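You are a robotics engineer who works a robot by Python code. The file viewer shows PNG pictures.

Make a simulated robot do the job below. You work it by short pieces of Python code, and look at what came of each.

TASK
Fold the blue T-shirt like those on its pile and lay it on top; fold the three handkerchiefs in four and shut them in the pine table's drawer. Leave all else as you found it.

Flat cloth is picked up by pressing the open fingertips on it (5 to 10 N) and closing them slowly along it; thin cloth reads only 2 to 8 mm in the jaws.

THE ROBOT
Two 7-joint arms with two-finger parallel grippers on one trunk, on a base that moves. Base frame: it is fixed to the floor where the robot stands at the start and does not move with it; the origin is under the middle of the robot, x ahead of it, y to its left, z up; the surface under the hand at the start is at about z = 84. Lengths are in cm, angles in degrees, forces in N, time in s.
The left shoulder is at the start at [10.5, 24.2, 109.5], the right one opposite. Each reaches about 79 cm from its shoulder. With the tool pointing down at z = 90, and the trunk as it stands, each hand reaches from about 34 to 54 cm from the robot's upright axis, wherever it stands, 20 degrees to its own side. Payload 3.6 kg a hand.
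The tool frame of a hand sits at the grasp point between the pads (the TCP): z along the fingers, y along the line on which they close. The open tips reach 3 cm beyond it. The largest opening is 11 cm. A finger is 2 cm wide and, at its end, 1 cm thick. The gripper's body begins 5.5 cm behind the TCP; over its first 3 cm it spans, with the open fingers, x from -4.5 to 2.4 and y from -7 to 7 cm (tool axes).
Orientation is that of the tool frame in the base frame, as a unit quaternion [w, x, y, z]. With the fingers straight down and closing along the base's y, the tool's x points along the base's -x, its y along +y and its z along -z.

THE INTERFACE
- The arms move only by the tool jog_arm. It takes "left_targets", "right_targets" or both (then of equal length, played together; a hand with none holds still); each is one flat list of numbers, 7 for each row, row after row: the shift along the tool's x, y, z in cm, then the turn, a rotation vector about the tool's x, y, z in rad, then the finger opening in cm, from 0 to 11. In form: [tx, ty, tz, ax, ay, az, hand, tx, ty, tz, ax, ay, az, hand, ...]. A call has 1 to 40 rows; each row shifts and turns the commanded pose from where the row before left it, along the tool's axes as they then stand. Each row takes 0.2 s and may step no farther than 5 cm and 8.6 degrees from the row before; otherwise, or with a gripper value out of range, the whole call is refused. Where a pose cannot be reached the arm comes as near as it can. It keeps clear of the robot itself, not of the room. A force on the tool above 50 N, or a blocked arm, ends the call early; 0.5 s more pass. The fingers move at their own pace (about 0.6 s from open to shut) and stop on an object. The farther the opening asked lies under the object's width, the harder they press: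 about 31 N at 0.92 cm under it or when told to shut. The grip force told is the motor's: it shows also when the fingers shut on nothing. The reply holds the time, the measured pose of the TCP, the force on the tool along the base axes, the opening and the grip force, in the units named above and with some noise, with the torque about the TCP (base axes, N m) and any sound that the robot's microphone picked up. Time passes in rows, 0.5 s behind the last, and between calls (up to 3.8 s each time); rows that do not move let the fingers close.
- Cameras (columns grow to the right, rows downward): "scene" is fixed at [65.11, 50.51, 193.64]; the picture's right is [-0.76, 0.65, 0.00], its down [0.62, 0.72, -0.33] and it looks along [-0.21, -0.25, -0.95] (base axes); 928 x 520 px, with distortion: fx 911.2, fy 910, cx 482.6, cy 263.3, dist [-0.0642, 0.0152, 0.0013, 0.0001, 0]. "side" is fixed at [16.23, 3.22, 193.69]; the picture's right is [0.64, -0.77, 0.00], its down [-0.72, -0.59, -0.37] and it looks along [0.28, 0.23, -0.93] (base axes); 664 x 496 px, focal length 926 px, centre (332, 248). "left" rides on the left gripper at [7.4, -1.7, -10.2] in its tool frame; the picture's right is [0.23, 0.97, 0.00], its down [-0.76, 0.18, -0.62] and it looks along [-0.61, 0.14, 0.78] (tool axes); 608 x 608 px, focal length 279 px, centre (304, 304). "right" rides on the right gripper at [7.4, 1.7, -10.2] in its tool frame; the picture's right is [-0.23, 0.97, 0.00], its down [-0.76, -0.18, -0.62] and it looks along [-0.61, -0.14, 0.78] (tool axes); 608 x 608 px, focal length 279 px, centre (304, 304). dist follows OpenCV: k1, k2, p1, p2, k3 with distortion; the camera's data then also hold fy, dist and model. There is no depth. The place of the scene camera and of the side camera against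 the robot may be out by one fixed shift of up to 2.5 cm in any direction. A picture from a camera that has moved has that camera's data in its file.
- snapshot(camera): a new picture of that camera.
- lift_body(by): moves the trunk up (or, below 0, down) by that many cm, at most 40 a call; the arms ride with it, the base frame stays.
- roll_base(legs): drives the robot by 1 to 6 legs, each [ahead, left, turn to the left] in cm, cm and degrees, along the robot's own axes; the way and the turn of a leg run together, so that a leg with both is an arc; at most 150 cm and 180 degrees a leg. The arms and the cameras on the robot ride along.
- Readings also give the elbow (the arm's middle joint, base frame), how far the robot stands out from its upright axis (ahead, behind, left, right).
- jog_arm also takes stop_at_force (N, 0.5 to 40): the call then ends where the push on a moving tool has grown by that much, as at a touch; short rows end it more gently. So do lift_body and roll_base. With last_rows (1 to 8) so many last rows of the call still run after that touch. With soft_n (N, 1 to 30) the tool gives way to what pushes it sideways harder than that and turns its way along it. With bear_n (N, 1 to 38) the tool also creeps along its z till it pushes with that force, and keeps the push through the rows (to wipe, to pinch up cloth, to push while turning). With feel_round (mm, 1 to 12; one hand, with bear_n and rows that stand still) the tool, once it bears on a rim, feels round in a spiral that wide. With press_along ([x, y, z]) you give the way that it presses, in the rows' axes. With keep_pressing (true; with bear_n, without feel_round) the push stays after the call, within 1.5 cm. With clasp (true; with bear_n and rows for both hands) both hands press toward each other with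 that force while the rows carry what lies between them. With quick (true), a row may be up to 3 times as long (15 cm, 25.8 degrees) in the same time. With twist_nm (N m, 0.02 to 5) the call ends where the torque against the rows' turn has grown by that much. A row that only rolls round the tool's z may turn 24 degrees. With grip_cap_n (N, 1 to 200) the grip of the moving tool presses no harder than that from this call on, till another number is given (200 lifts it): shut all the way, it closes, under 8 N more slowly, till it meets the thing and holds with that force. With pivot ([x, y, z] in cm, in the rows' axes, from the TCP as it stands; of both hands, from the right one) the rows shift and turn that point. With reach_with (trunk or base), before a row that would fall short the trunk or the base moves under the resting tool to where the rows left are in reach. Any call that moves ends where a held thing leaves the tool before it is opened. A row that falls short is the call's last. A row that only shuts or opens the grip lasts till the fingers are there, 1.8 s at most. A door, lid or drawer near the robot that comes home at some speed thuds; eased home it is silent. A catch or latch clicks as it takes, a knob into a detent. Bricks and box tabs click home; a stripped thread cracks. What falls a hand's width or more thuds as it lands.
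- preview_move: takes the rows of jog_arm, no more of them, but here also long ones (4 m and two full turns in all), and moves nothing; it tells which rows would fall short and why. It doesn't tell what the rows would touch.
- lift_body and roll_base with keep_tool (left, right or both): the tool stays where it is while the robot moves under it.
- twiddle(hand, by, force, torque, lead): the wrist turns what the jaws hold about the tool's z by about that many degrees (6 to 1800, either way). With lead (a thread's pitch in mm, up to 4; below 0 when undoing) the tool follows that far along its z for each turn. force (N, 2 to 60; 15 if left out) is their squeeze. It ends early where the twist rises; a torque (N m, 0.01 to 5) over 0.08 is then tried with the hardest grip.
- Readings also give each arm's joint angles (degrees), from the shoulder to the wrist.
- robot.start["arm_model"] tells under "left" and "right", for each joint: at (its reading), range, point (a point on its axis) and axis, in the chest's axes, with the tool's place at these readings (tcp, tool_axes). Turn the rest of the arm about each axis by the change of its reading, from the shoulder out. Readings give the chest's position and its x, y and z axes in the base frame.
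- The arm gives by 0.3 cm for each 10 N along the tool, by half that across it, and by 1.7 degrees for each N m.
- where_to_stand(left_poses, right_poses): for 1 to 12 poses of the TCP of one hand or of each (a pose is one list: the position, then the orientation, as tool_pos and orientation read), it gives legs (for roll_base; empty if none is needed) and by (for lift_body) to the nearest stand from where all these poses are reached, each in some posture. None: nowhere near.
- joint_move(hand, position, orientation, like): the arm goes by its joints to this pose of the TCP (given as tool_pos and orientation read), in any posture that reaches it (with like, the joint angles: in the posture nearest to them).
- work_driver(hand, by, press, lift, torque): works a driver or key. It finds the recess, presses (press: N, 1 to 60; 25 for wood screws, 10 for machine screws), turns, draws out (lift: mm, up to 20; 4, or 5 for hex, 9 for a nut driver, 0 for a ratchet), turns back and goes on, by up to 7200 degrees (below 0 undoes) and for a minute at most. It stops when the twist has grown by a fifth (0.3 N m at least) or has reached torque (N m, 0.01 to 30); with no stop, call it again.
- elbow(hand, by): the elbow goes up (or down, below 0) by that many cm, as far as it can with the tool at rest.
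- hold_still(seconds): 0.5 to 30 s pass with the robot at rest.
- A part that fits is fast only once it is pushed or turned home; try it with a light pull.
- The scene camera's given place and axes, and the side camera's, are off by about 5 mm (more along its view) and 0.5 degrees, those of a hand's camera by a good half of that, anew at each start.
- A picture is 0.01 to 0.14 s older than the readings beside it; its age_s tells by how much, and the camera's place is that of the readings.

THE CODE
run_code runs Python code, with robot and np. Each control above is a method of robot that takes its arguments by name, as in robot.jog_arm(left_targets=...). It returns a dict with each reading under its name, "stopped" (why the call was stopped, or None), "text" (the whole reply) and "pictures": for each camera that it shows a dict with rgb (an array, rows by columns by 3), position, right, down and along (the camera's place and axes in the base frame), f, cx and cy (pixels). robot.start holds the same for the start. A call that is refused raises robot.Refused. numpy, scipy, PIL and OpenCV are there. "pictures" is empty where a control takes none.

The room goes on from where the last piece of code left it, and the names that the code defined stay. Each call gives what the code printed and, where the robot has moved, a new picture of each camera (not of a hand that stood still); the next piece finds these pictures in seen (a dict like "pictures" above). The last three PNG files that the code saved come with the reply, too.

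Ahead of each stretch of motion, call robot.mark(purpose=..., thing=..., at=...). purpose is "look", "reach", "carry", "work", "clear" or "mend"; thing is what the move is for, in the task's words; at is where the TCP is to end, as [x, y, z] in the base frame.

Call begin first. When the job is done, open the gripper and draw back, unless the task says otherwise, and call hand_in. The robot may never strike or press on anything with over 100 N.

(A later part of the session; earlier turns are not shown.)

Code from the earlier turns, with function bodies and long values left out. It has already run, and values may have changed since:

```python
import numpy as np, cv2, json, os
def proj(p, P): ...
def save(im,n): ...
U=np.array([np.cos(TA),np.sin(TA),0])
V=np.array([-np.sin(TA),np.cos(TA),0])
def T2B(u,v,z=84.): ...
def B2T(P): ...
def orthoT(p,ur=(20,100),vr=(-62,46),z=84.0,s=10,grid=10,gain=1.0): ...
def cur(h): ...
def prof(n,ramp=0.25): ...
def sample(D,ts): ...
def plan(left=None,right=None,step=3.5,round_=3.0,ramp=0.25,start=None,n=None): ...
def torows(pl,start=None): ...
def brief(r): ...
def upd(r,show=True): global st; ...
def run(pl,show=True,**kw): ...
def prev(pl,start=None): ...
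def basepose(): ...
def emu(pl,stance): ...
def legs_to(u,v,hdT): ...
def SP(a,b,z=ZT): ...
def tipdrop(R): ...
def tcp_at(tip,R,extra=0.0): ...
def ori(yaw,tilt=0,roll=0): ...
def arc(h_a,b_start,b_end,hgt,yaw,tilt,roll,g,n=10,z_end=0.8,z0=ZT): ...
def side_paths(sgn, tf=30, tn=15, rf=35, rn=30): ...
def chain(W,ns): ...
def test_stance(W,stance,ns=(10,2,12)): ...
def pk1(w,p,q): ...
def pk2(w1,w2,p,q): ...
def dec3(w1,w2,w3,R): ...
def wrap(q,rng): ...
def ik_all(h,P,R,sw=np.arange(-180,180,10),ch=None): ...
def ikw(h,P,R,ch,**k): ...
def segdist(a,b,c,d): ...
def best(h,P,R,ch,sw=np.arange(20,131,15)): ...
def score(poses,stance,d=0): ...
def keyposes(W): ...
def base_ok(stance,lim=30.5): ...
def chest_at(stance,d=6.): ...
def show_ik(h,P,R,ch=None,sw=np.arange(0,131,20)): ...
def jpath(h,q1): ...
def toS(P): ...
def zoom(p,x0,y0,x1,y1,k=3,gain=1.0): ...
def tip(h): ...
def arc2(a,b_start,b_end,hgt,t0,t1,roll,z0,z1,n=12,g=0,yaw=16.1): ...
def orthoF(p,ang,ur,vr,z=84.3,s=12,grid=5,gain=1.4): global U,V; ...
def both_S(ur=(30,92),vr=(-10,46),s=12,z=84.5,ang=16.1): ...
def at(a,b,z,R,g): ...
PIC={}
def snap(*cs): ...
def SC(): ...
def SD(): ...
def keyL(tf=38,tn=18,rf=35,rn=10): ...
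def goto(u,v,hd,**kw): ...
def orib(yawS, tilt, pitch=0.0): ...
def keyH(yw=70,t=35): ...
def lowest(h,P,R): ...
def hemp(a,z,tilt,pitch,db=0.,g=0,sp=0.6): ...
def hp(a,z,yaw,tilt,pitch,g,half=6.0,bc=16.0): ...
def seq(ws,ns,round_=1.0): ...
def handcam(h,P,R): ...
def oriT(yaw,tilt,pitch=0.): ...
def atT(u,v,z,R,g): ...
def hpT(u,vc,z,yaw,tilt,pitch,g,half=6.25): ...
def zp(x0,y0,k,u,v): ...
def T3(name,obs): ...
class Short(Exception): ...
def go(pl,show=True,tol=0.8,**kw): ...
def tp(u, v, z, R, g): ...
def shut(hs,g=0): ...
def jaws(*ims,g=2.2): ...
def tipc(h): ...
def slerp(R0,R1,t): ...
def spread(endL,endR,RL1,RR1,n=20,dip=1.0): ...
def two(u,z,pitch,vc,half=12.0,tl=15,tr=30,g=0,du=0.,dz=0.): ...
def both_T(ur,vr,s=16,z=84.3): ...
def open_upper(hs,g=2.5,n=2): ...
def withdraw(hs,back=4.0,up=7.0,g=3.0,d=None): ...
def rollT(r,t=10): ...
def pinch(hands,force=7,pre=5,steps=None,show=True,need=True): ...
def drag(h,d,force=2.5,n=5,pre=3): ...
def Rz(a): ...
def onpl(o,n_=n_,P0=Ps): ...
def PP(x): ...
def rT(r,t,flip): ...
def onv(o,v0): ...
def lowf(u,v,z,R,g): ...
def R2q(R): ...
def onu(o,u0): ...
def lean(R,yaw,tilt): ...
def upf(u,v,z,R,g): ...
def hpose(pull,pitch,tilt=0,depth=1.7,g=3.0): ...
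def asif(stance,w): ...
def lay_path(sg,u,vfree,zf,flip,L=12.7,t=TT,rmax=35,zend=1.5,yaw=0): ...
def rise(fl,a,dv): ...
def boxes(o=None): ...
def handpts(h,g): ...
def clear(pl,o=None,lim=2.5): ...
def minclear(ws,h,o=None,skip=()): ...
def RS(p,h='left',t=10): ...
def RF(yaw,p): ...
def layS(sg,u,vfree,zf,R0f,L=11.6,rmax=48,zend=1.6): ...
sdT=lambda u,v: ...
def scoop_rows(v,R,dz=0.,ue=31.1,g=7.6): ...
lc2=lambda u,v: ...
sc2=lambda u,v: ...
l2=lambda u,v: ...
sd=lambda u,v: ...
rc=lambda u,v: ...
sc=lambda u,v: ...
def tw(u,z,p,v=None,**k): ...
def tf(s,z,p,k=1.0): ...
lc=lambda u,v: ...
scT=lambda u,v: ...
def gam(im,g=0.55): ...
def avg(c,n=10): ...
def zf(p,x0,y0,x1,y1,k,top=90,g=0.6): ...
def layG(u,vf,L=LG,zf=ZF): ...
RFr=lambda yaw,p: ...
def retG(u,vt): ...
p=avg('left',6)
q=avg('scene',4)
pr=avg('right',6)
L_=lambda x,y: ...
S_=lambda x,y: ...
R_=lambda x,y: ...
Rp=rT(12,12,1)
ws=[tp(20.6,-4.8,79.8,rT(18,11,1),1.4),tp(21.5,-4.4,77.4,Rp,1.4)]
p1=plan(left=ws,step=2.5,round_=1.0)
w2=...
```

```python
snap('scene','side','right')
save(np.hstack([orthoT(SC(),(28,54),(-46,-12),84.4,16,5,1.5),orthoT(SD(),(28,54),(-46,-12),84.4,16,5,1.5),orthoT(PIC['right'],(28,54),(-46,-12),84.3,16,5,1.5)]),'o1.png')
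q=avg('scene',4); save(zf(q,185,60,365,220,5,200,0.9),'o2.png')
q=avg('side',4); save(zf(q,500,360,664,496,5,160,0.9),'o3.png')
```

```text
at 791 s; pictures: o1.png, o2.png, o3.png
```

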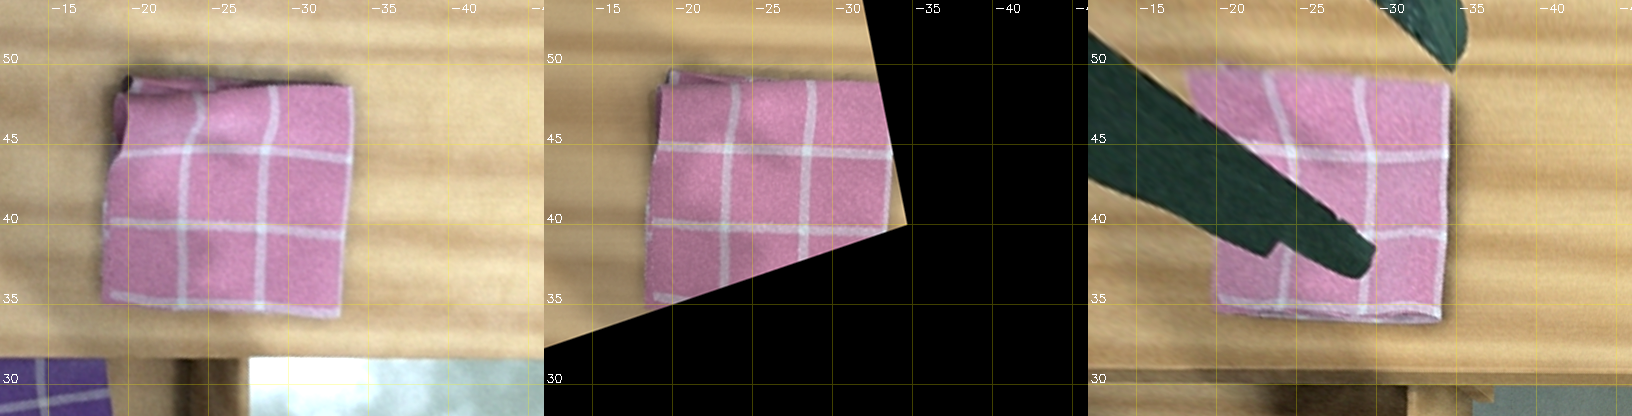

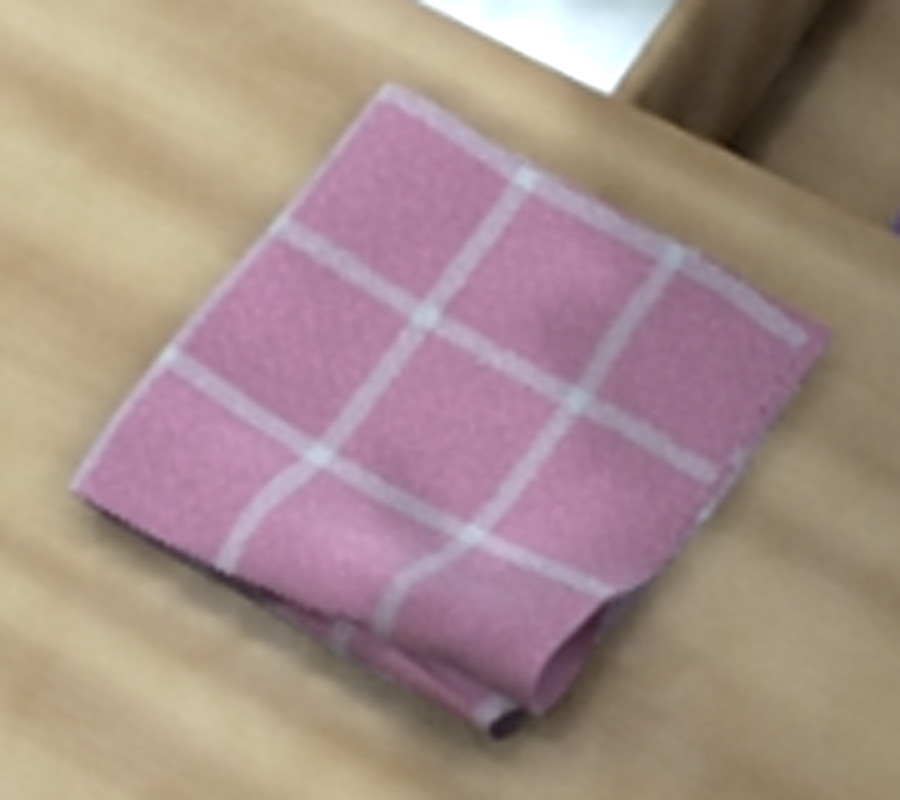

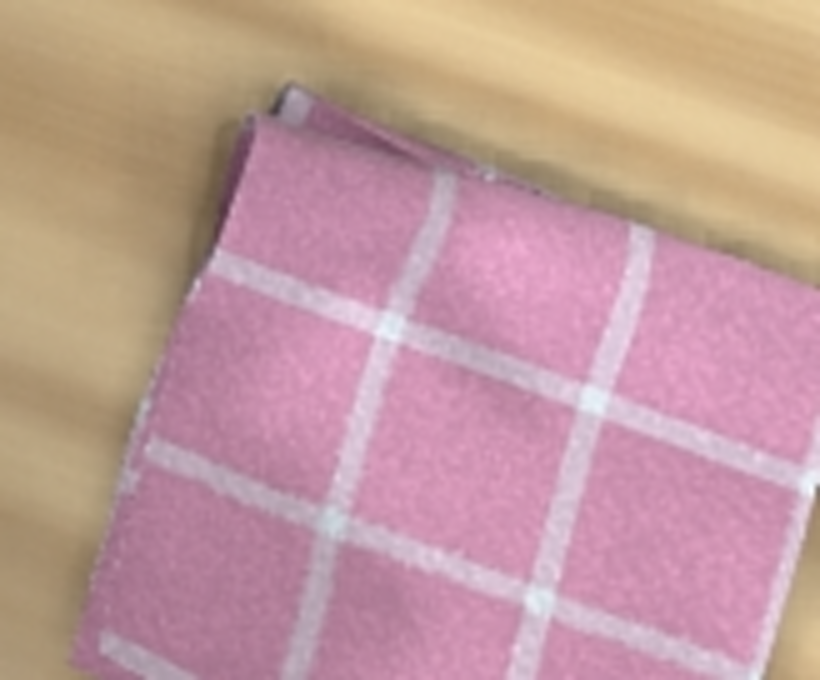

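```python
VC=-38.5
RS=RFr(7,88)
sc=scoop_rows(VC,RS,dz=-0.35)
print('scoop'); show_ik('right',*sc[0][:2]); print(); show_ik('right',*sc[-1][:2])
for yaw in (0,90):
    R=oriT(yaw,8 if yaw==0 else 0,0)
    print('drag',yaw); show_ik('right',*tp(33,VC,84.4,R,5)[:2])
clear({'right':sc})
```

```text
scoop
  right 60 [78, 59, -129, 111, -32, -88, 73] m 18 elb [ -1. -59. 105.]
  right 60 [78, 59, -129, 111, 96, 88, -159] m 13 elb [ -1. -59. 105.]
  right 80 [46, 64, -89, 111, -46, -69, 57] m 33 elb [ -8. -60. 101.]
  right 80 [46, 64, -89, 111, 96, 69, -161] m 11 elb [ -8. -60. 101.]
  right 100 [15, 58, -49, 111, -57, -50, 43] m 33 elb [-14. -59.  96.]
  right 100 [15, 58, -49, 111, 97, 50, -163] m 9 elb [-14. -59.  96.]
  right 120 [0, 46, -24, 111, -65, -31, 29] m 33 elb [-19. -55.  91.]
  right 120 [0, 46, -24, 111, 99, 31, -167] m 5 elb [-19. -55.  91.]

  right 60 [90, 59, -135, 114, -28, -84, 71] m 12 elb [ -0. -59. 108.]
  right 60 [90, 59, -135, 114, 104, 84, -158] m 12 elb [ -0. -59. 108.]
  right 80 [58, 66, -94, 114, -39, -67, 53] m 30 elb [ -6. -61. 103.]
  right 80 [58, 66, -94, 114, 105, 67, -163] m 9 elb [ -6. -61. 103.]
  right 100 [23, 61, -50, 114, -46, -49, 36] m 30 elb [-12. -60.  97.]
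  right 100 [23, 61, -50, 114, 108, 49, -170] m 2 elb [-12. -60.  97.]
  right 120 [6, 48, -24, 114, -47, -32, 14] m 30 elb [-17. -56.  92.]
drag 0
  right 60 [118, 40, -131, 85, 119, -65, 57] m 16 elb [  8. -52. 119.]
  right 60 [118, 40, -131, 85, -97, 65, -158] m 14 elb [  8. -52. 119.]
  right 60 [-62, 140, 49, 85, 119, -65, 57] m 4 elb [  8. -52. 119.]
  right 60 [-62, 140, 49, 85, -97, 65, -158] m 4 elb [  8. -52. 119.]
  right 80 [102, 46, -105, 85, 110, -82, 64] m 42 elb [  6. -54. 113.]
  right 80 [102, 46, -105, 85, -117, 82, -163] m 9 elb [  6. -54. 113.]
  right 100 [83, 46, -76, 85, 104, -100, 69] m 59 elb [  5. -54. 107.]
  right 120 [67, 40, -50, 85, 98, -118, 72] m 46 elb [  5. -52. 101.]
drag 90
  right 60 [114, 36, -128, 75, 131, -76, -38] m 19 elb [  9. -50. 118.]
  right 60 [114, 36, -128, 75, -91, 76, 100] m 19 elb [  9. -50. 118.]
  right 60 [-66, 144, 52, 75, 131, -76, -38] m 0 elb [  9. -50. 118.]
  right 60 [-66, 144, 52, 75, -91, 76, 100] m 0 elb [  9. -50. 118.]
  right 80 [101, 41, -104, 75, 121, -91, -29] m 43 elb [  8. -52. 113.]
  right 80 [101, 41, -104, 75, -114, 91, 97] m 43 elb [  8. -52. 113.]
  right 100 [85, 41, -77, 75, 113, -108, -22] m 51 elb [  7. -52. 107.]
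  right 100 [85, 41, -77, 75, -137, 108, 88] m 27 elb [  7. -52. 107.]
  right 120 [72, 36, -52, 75, 107, -126, -17] m 38 elb [  7. -50. 102.]
  right 120 [72, 36, -52, 75, -163, 126, 74] m 1 elb [  7. -50. 102.]
right {('fing', 'slab'): (0.5, 8)}
at 791 s; pictures: none, as the robot has not moved
```

```python
def pinkseq(Rd,gd,u0):
    a=[tp(36,-33,92,slerp(cur('right')[1],Rd,0.7),gd),tp(u0,-26.5,86,Rd,gd),tp(u0,-26.5,84.4,Rd,gd),tp(u0-7.6,VC,84.4,Rd,gd),tp(u0-7.6,VC,87,Rd,gd)]
    b=[tp(27,VC-1,90,slerp(Rd,RS,0.35),7),tp(23.5,VC-1,87,slerp(Rd,RS,0.75),7.6),lowf(24.5,VC-0.4,79.5,RS,7.6)]
    return a+b+sc
for Rd,gd,u0 in [(oriT(0,8,0),6.5,40.6),(oriT(90,0,0),4.5,43),(oriT(45,0,0),5.5,42.5)]:
    ws=pinkseq(Rd,gd,u0); pl=plan(right=ws,round_=1.0)
    print(len(pl['right']),prev(pl)); clear({'right':pl['right'][-22:]})
```

```text
38 every row is in reach
right {('fing', 'slab'): (0.5, 19)}
32 right hand would fall short: row 10 (row 10: the arm is stretched; short by 0.8 cm and 1.0 degrees; another posture of the arm reaches the last pose; with reach_with the robot looks for a place from which the rows are in reach)
right {('fing', 'slab'): (0.4, 2)}
34 every row is in reach
right {('fing', 'slab'): (0.4, 0)}
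at 791 s; pictures: scene, side
```

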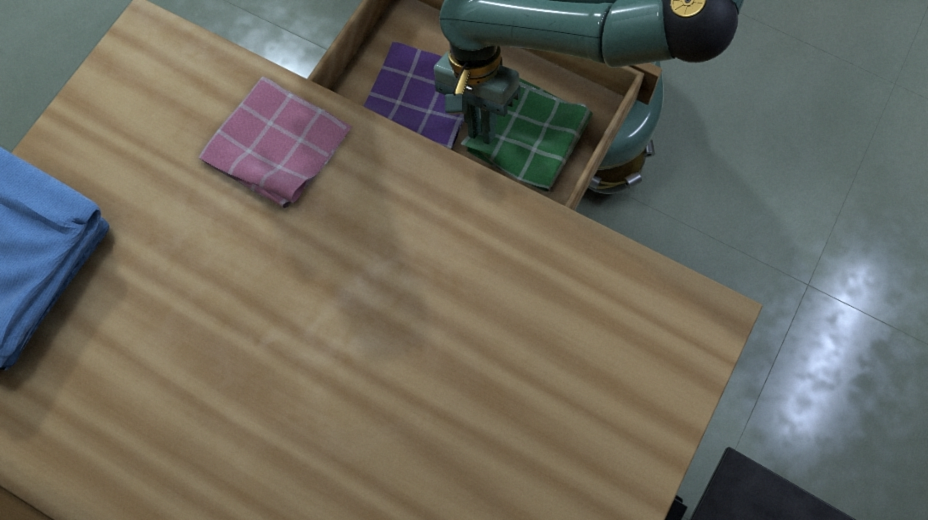

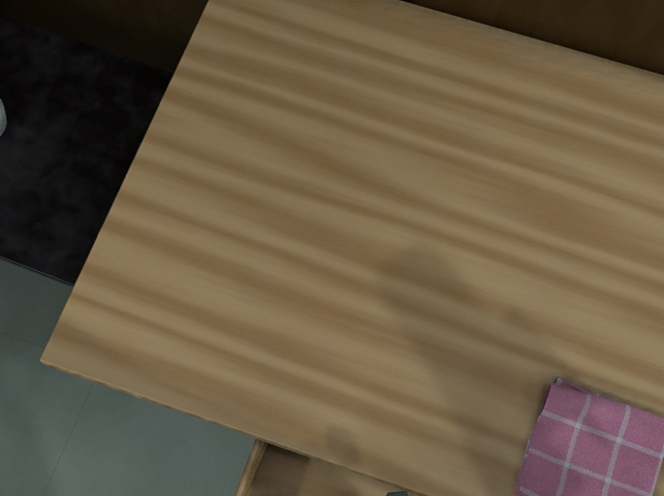

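```python
Rd=oriT(0,8,0)
wl_=[tp(22.6,-4.3,79,Rp,2.0),tp(20,-1,88,rT(8,12,1),3.5),tp(18,10,96,rT(-3,14,1),4),tp(17,19,99,rT(-10,15,1),4)]
wr_=[tp(36,-33,93,slerp(cur('right')[1],Rd,0.7),6.5),tp(40.6,-26.6,88.5,Rd,6.5),tp(40.6,-26.6,85.6,Rd,6.5)]
pl=plan(left=wl_,right=wr_,step=3.0)
print(len(pl['left'])); clear(pl,lim=2)
robot.mark(purpose='reach',thing='pink handkerchief',at=[float(x) for x in wr_[-1][0]])
r=go(pl)
snap('left','right','scene','side')
save(np.hstack([orthoT(SC(),(5,33),(-28,14),74.8,18,5,1.5)]),'o1.png')
save(orthoT(PIC['right'],(28,54),(-46,-12),84.3,16,5,1.5),'o2.png')
```

```text
14
left {('fing', 'floor'): (1.1, 0)}
right {('fing', 'slab'): (1.5, 13)}
stopped=None t=794.2
 l T[ 16.19  19.45 101.82] F[-1.0, -0.6, -0.7] gap 3.91 grip 0.1 elbT [ -7.  45. 116.] q [113, 76, -89, 131, -117, 97, 28]
 r T[ 40.25 -26.59  88.55] F[-0.2, 0.1, 0.0] gap 6.38 grip 0.1 elbT [ 13. -41. 113.] q [101, 20, -104, 57, 118, -86, 62]
at 794 s; pictures: scene, right, left, side, o1.png, o2.png
```

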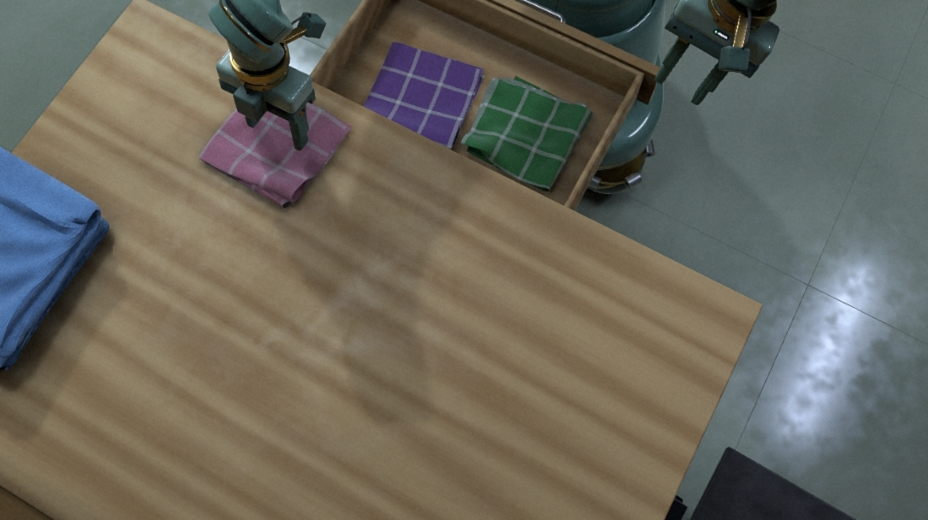

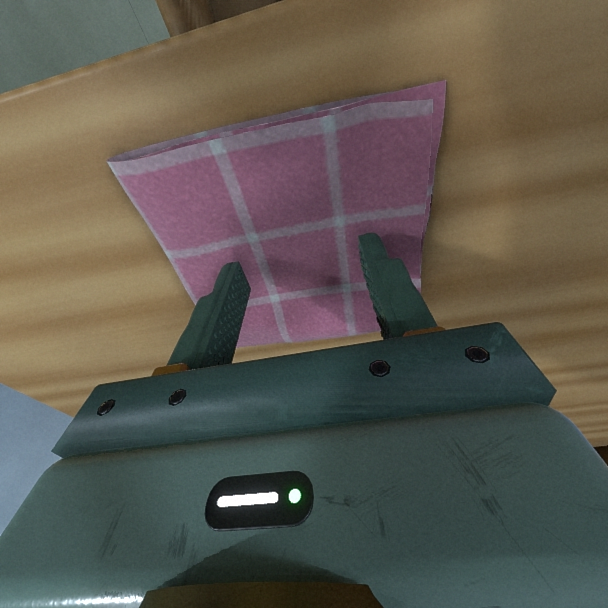

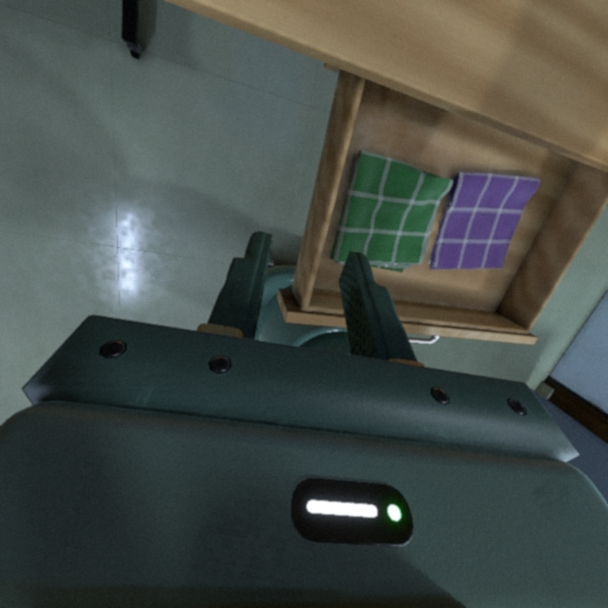

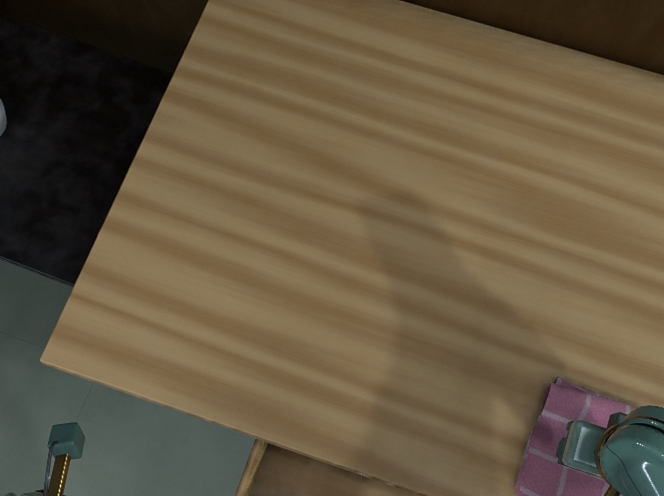

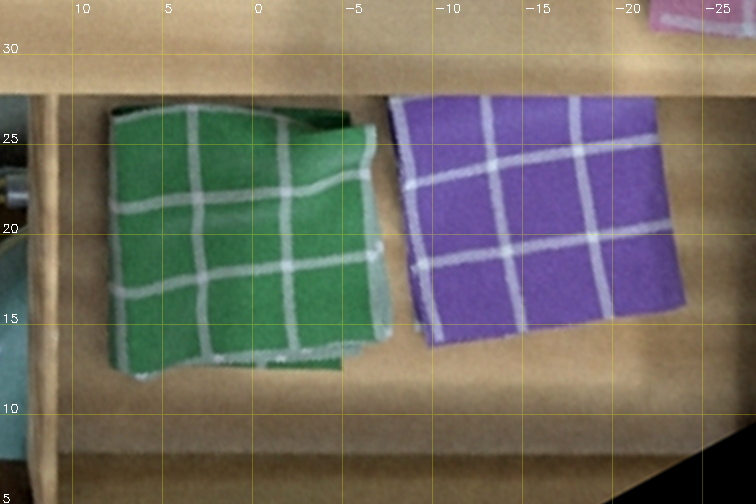

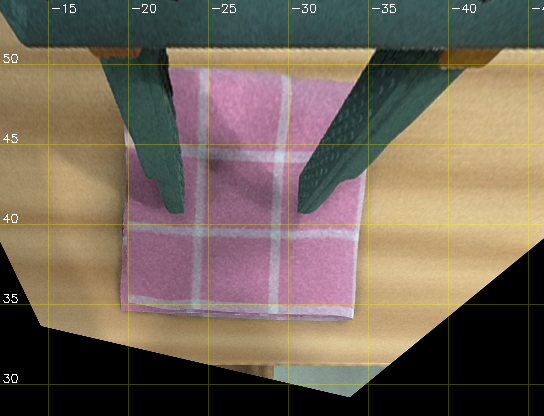

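```python
robot.mark(purpose='carry',thing='pink handkerchief',at=[float(x) for x in tp(33.1,VC,84.4,Rd,6.5)[0]])
r=run({'right':[tp(40.6,-26.7,z,Rd,6.5) for z in (85.0,84.6,84.3,84.0,83.8)]},stop_at_force=2)
print(B2T(tipc('right')))
r=drag('right',-7.5*U-11.8*V,force=3,n=10,pre=2)
print(B2T(tipc('right')))
snap('right','scene','side')
save(np.hstack([orthoT(SC(),(22,48),(-52,-18),84.4,16,5,1.5),orthoT(PIC['right'],(22,48),(-52,-18),84.3,16,5,1.5)]),'o1.png')
```

```text
stopped=stopped in row 5 (right hand): the force on the tool changed by as much as was asked; the commanded pose now lies on the row's line, as far along as the tool got t=795.8
 l T[ 16.17  19.41 101.82] F[-1.1, -0.5, -0.7] gap 3.91 grip 0.0 elbT [ -7.  45. 116.] q [113, 76, -89, 131, -117, 97, 28]
 r T[ 40.13 -26.7   87.1 ] F[0.3, 0.0, 2.2] gap 6.38 grip 0.0 elbT [ 13. -41. 113.] q [100, 19, -106, 56, 117, -83, 61]
[ 40.54110834 -26.70337511  84.12780481]
stopped=None t=798.7
 l T[ 16.17  19.44 101.83] F[-1.1, -0.5, -0.7] gap 3.91 grip 0.0 elbT [ -7.  45. 116.] q [113, 76, -89, 131, -117, 97, 28]
 r T[ 32.54 -38.41  87.08] F[-0.2, 0.6, 2.9] gap 6.37 grip 0.1 elbT [  6. -54. 114.] q [103, 46, -108, 86, 110, -80, 64]
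[ 32.97607591 -38.42752577  84.11169113]
at 799 s; pictures: scene, right, side, o1.png
```

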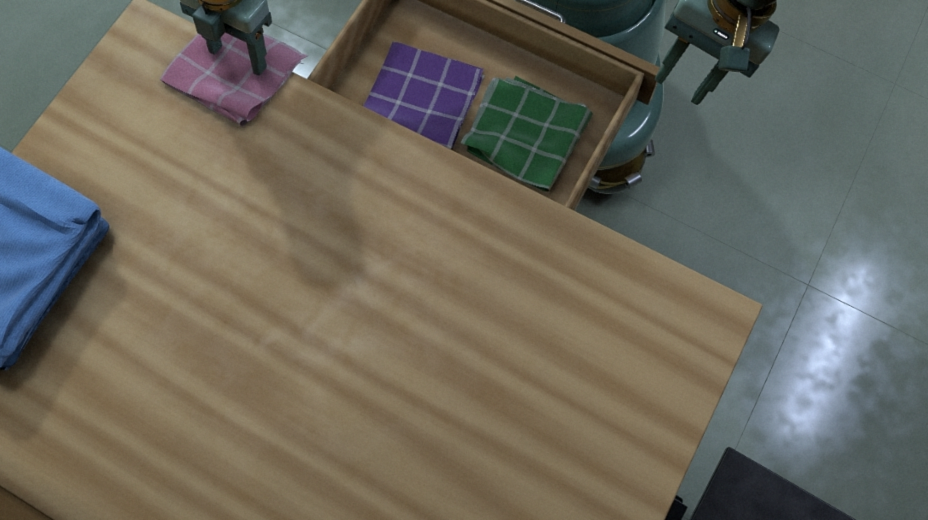

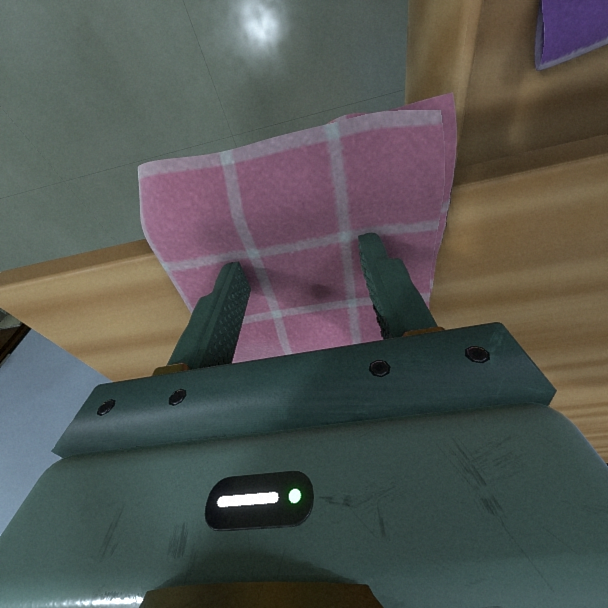

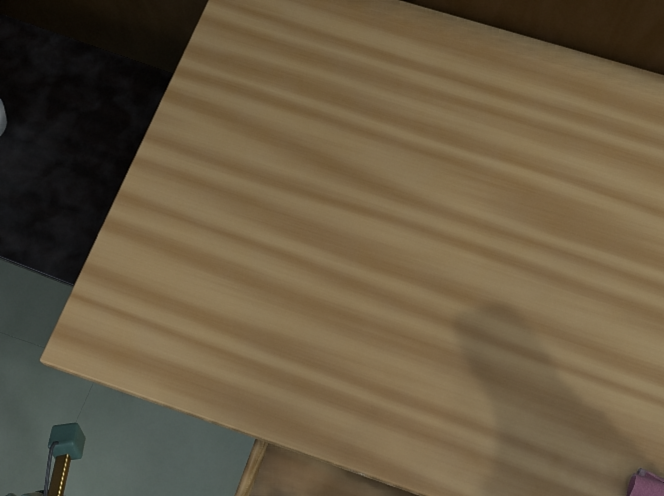

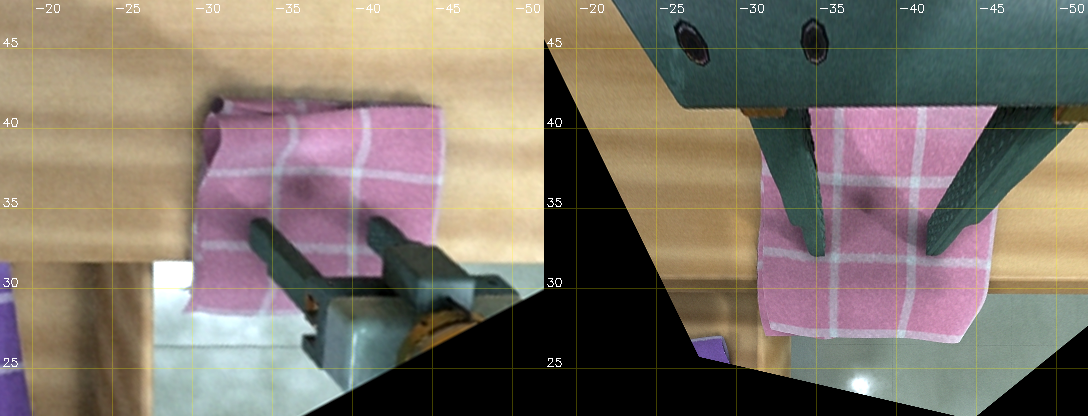

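```python
VC=-38.7
RS=RFr(7,88)
ws=[tp(33,-38.45,86.5,Rd,6.5),tp(27,VC-1,89.5,slerp(Rd,RS,0.35),7),tp(23.0,VC-1,86.5,slerp(Rd,RS,0.75),7.6),lowf(23.8,VC-0.5,79.8,RS,7.6),lowf(26.0,VC-0.2,78.7,RS,7.6)]
pl=plan(right=ws,round_=1.5,step=3.4); print(len(pl['right'])); clear(pl,lim=4)
robot.mark(purpose='reach',thing='pink handkerchief',at=[float(x) for x in lowf(29.5,VC,83.7,RS,0)[0]])
r=go(pl)
snap('right','scene','side')
save(gam(zoom(PIC['right'],130,60,480,380,3),0.7),'o1.png')
save(gam(zoom(SC(),140,0,340,150,4),0.8),'o2.png')
```

```text
21
right {('fing', 'slab'): (0.8, 0), ('body', 'panel'): (3.7, 15)}
stopped=None t=804.1
 l T[ 16.17  19.4  101.83] F[-1.2, -0.4, -0.8] gap 3.91 grip 0.0 elbT [ -7.  45. 116.] q [112, 76, -89, 131, -117, 97, 28]
 r T[ 23.14 -39.27  82.47] F[2.2, -2.0, -0.5] gap 7.57 grip 0.1 elbT [ -3. -60. 104.] q [73, 62, -123, 112, -36, -85, 70]
at 804 s; pictures: scene, right, side, o1.png, o2.png
```

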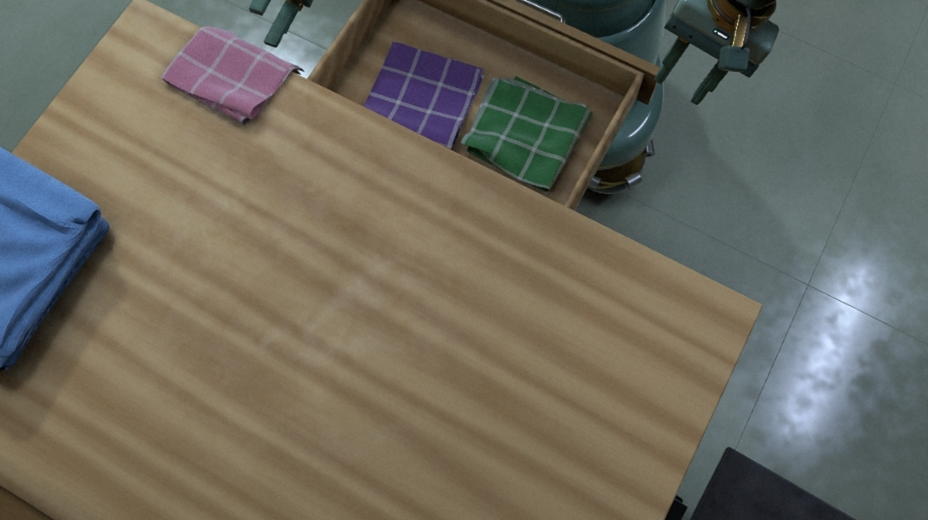

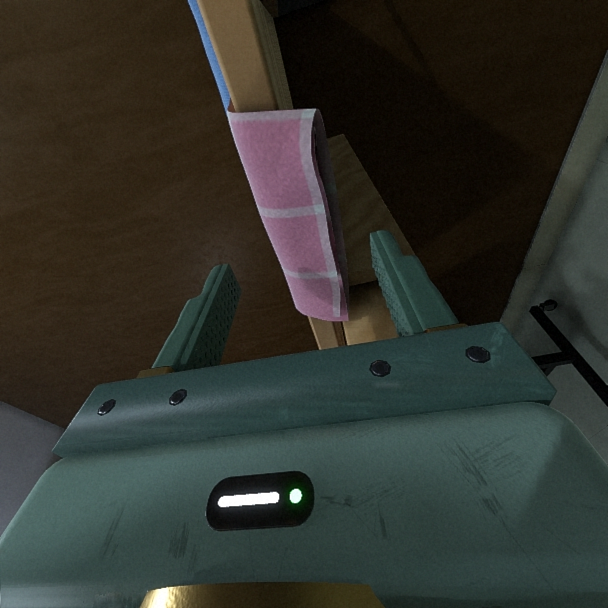

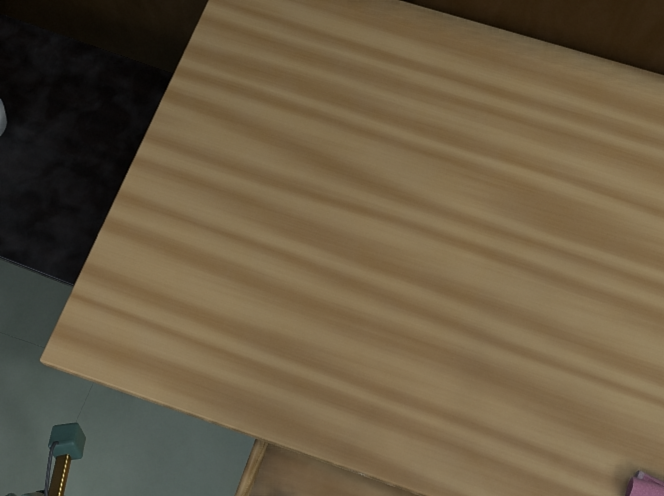

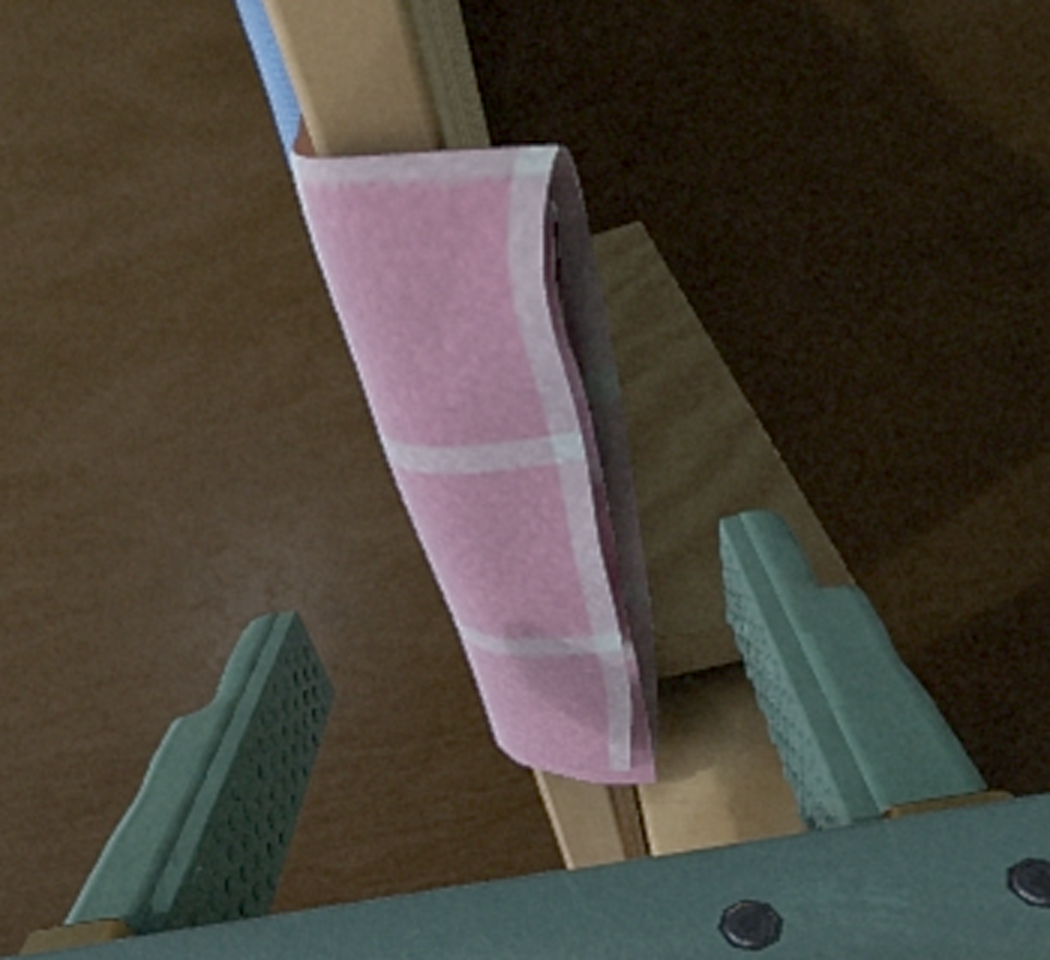

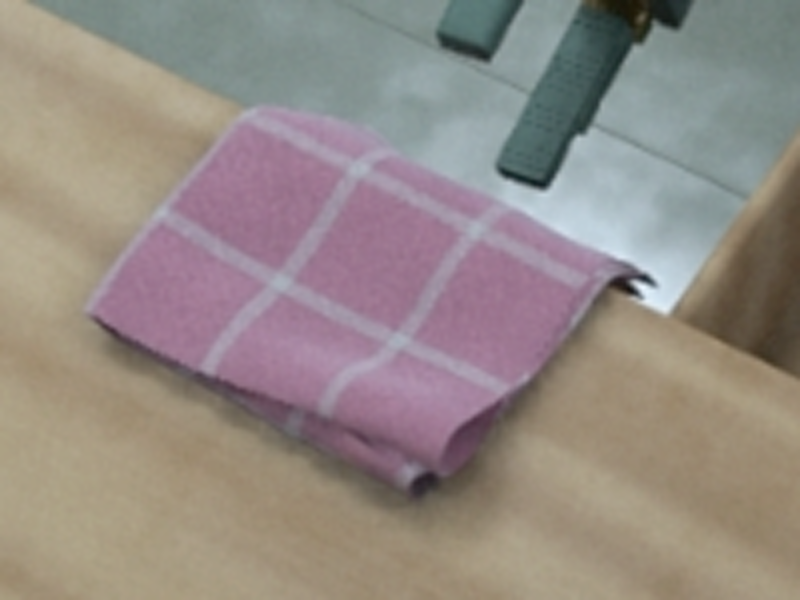

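```python
p=PIC['right']; Zp=lambda x,y:(p,)+zp(130,60,3,x,y)
for nm,q in [('top hem @stripe1',(580,440)),('top hem mid',(600,550)),('low hem a',(620,400)),('low hem b',(642,540)),('low hem c',(655,660)),('corner',(560,148))]:
    print(nm,[onu(Zp(*q),u0).round(1) for u0 in (28.8,29.5,30.3)])
for nm,q in [('slab top',(270,0)),('slab top2',(312,148)),('slab bot',(410,0)),('slab bot2',(443,145)),('slab top3',(535,770)),('slab top4',(567,865)),('slab bot3',(610,790)),('slab bot4',(625,858))]:
    print(nm,onu(Zp(*q),31.0).round(1))
T3('stripe1 hem',[Zp(580,440),(SC(),)+zp(140,0,4,385,150)])
T3('edge right',[Zp(300,135),(SC(),)+zp(140,0,4,243,110)])
for q in [(31,-46.5,84),(31,-46.5,82.2)]: print(((proj(p,T2B(*q))-np.array([130,60])+0.5)*3).round(0))
print('fingers by scene'); 
P,R=cur('right')
for sgn in (1,-1):
  for x in (-1,1):
    print(((proj(SC(),P+R@np.array([x,sgn*3.79,3]))-np.array([140,0])+0.5)*4).round(0),((proj(p,P+R@np.array([x,sgn*3.79,3]))-np.array([130,60])+0.5)*3).round(0))
```

```text
top hem @stripe1 [array([ 28.8, -40.4,  80.8]), array([ 29.5, -40.1,  80.8]), array([ 30.3, -39.7,  80.7])]
top hem mid [array([ 28.8, -37.9,  80.8]), array([ 29.5, -37.5,  80.8]), array([ 30.3, -37. ,  80.8])]
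low hem a [array([ 28.8, -41. ,  79.9]), array([ 29.5, -40.7,  79.9]), array([ 30.3, -40.3,  79.8])]
low hem b [array([ 28.8, -38. ,  79.9]), array([ 29.5, -37.5,  79.8]), array([ 30.3, -37. ,  79.8])]
low hem c [array([ 28.8, -34.6,  80. ]), array([ 29.5, -34. ,  80. ]), array([ 30.3, -33.3,  79.9])]
corner [array([ 28.8, -45. ,  80.3]), array([ 29.5, -44.9,  80.2]), array([ 30.3, -44.7,  80.2])]
slab top [ 31.  -47.5  84.1]
slab top2 [ 31.  -45.6  84.2]
slab bot [ 31. -47.  82.]
slab bot2 [ 31.  -45.1  82.1]
slab top3 [ 31.  -29.4  83.9]
slab top4 [ 31.  -24.4  83.9]
slab bot3 [ 31.  -27.8  81.8]
slab bot4 [ 31.  -24.2  81.9]
stripe1 hem [ 29.1 -41.1  81. ] [0.77 0.77]
edge right [ 31.6 -45.6  84.4] [0.18 0.18]
[302.  77.]
[409.  44.]
fingers by scene
[543. 160.] [742. 612.]
[495. 144.] [734. 509.]
[493.  47.] [347. 689.]
[442.  29.] [307. 600.]
at 804 s; pictures: none, as the robot has not moved
```

```python
pts=[(28.5,78.7,7.6),(31.0,78.7,7.6),(32.9,78.8,7.6),(33.1,79.5,7.4),(33.0,80.05,7.2),(32.3,80.3,7.0),(31.5,80.65,6.8),(30.8,81.1,6.5),(30.25,81.7,6.1),(29.9,82.5,5.6),(29.8,83.2,5.2),(29.8,83.8,4.8)]
ws=[lowf(u,VC,z,RS,g) for u,z,g in pts]
clear({'right':ws})
r=go({'right':ws},stop_at_force=5)
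snap('right','scene','side')
save(gam(zoom(PIC['right'],180,60,430,380,3),0.7),'o1.png')
save(gam(zoom(SC(),140,0,340,150,4),0.8),'o2.png')
```

```text
right {('fing', 'slab'): (0.4, 7)}
stopped=stopped in row 10 (right hand): the force on the tool changed by as much as was asked; the commanded pose now lies on the row's line, as far along as the tool got t=809.2
 l T[ 16.23  19.41 101.81] F[-0.9, -0.5, -0.6] gap 3.91 grip 0.0 elbT [ -7.  45. 116.] q [112, 76, -89, 131, -117, 97, 28]
 r T[ 27.63 -39.    84.52] F[3.6, 0.0, -3.6] gap 5.61 grip 0.8 elbT [ -1. -59. 106.] q [80, 60, -123, 110, -33, -78, 68]
at 809 s; pictures: scene, right, side, o1.png, o2.png
```

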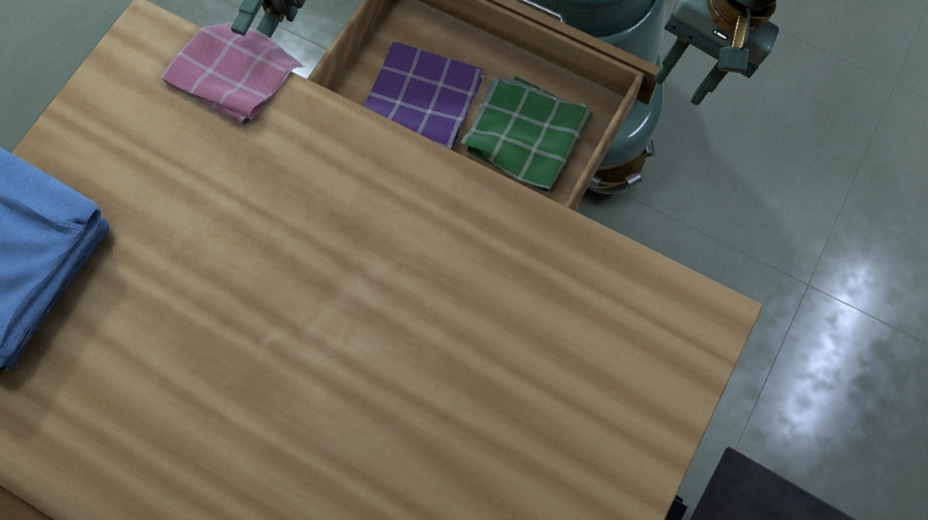

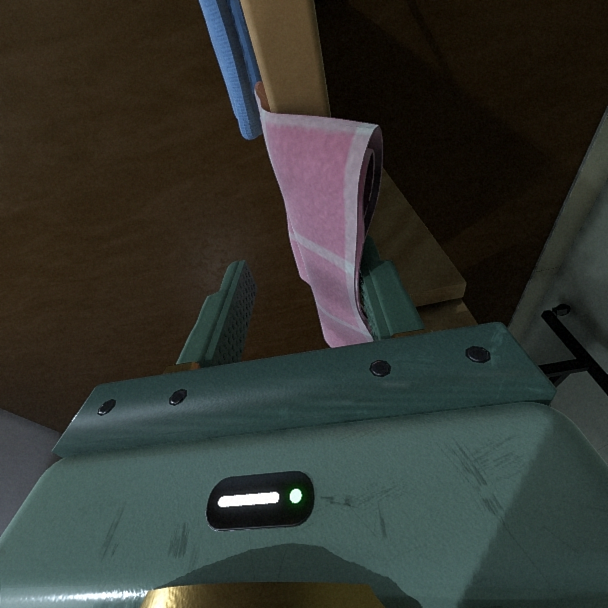

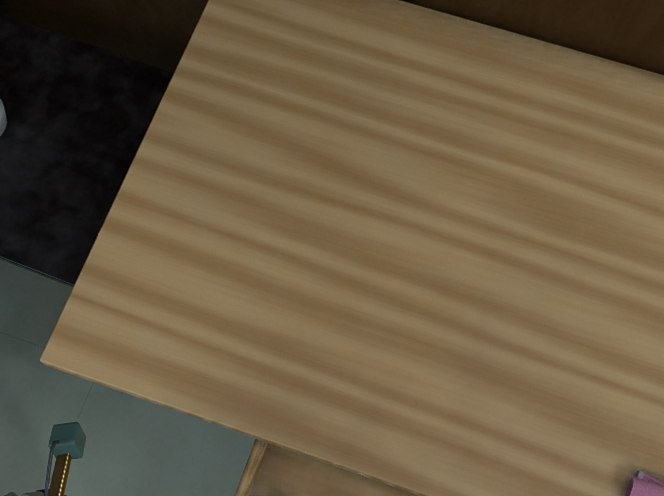

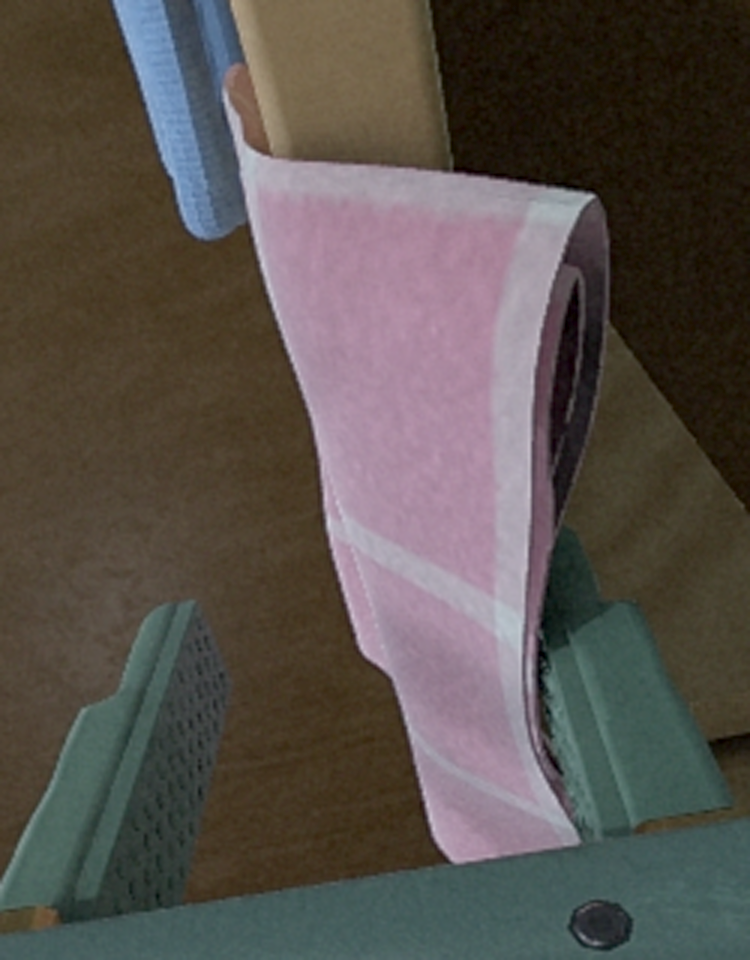

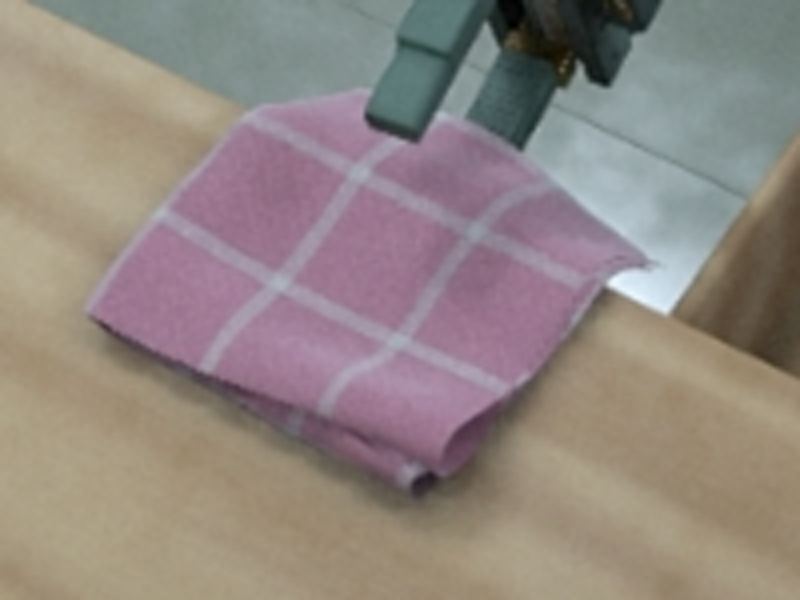

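```python
pts=[(30.0,81.55,5.6),(29.6,81.7,5.6),(29.45,82.3,5.3),(29.45,83.1,4.9),(29.5,83.8,4.4)]
r=go({'right':[lowf(u,VC,z,RS,g) for u,z,g in pts]},stop_at_force=9)
snap('right','scene','side')
save(gam(zoom(PIC['right'],180,60,430,380,3),0.7),'o1.png')
save(gam(zoom(SC(),140,0,340,150,4),0.8),'o2.png')
```

```text
stopped=None t=810.8
 l T[ 16.19  19.41 101.82] F[-1.1, -0.5, -0.6] gap 3.91 grip 0.0 elbT [ -7.  45. 116.] q [112, 76, -89, 131, -117, 97, 28]
 r T[ 26.54 -39.08  86.09] F[1.8, -2.4, -1.1] gap 4.41 grip 0.0 elbT [ -3. -60. 107.] q [80, 63, -122, 114, -33, -79, 65]
at 811 s; pictures: scene, right, side, o1.png, o2.png
```

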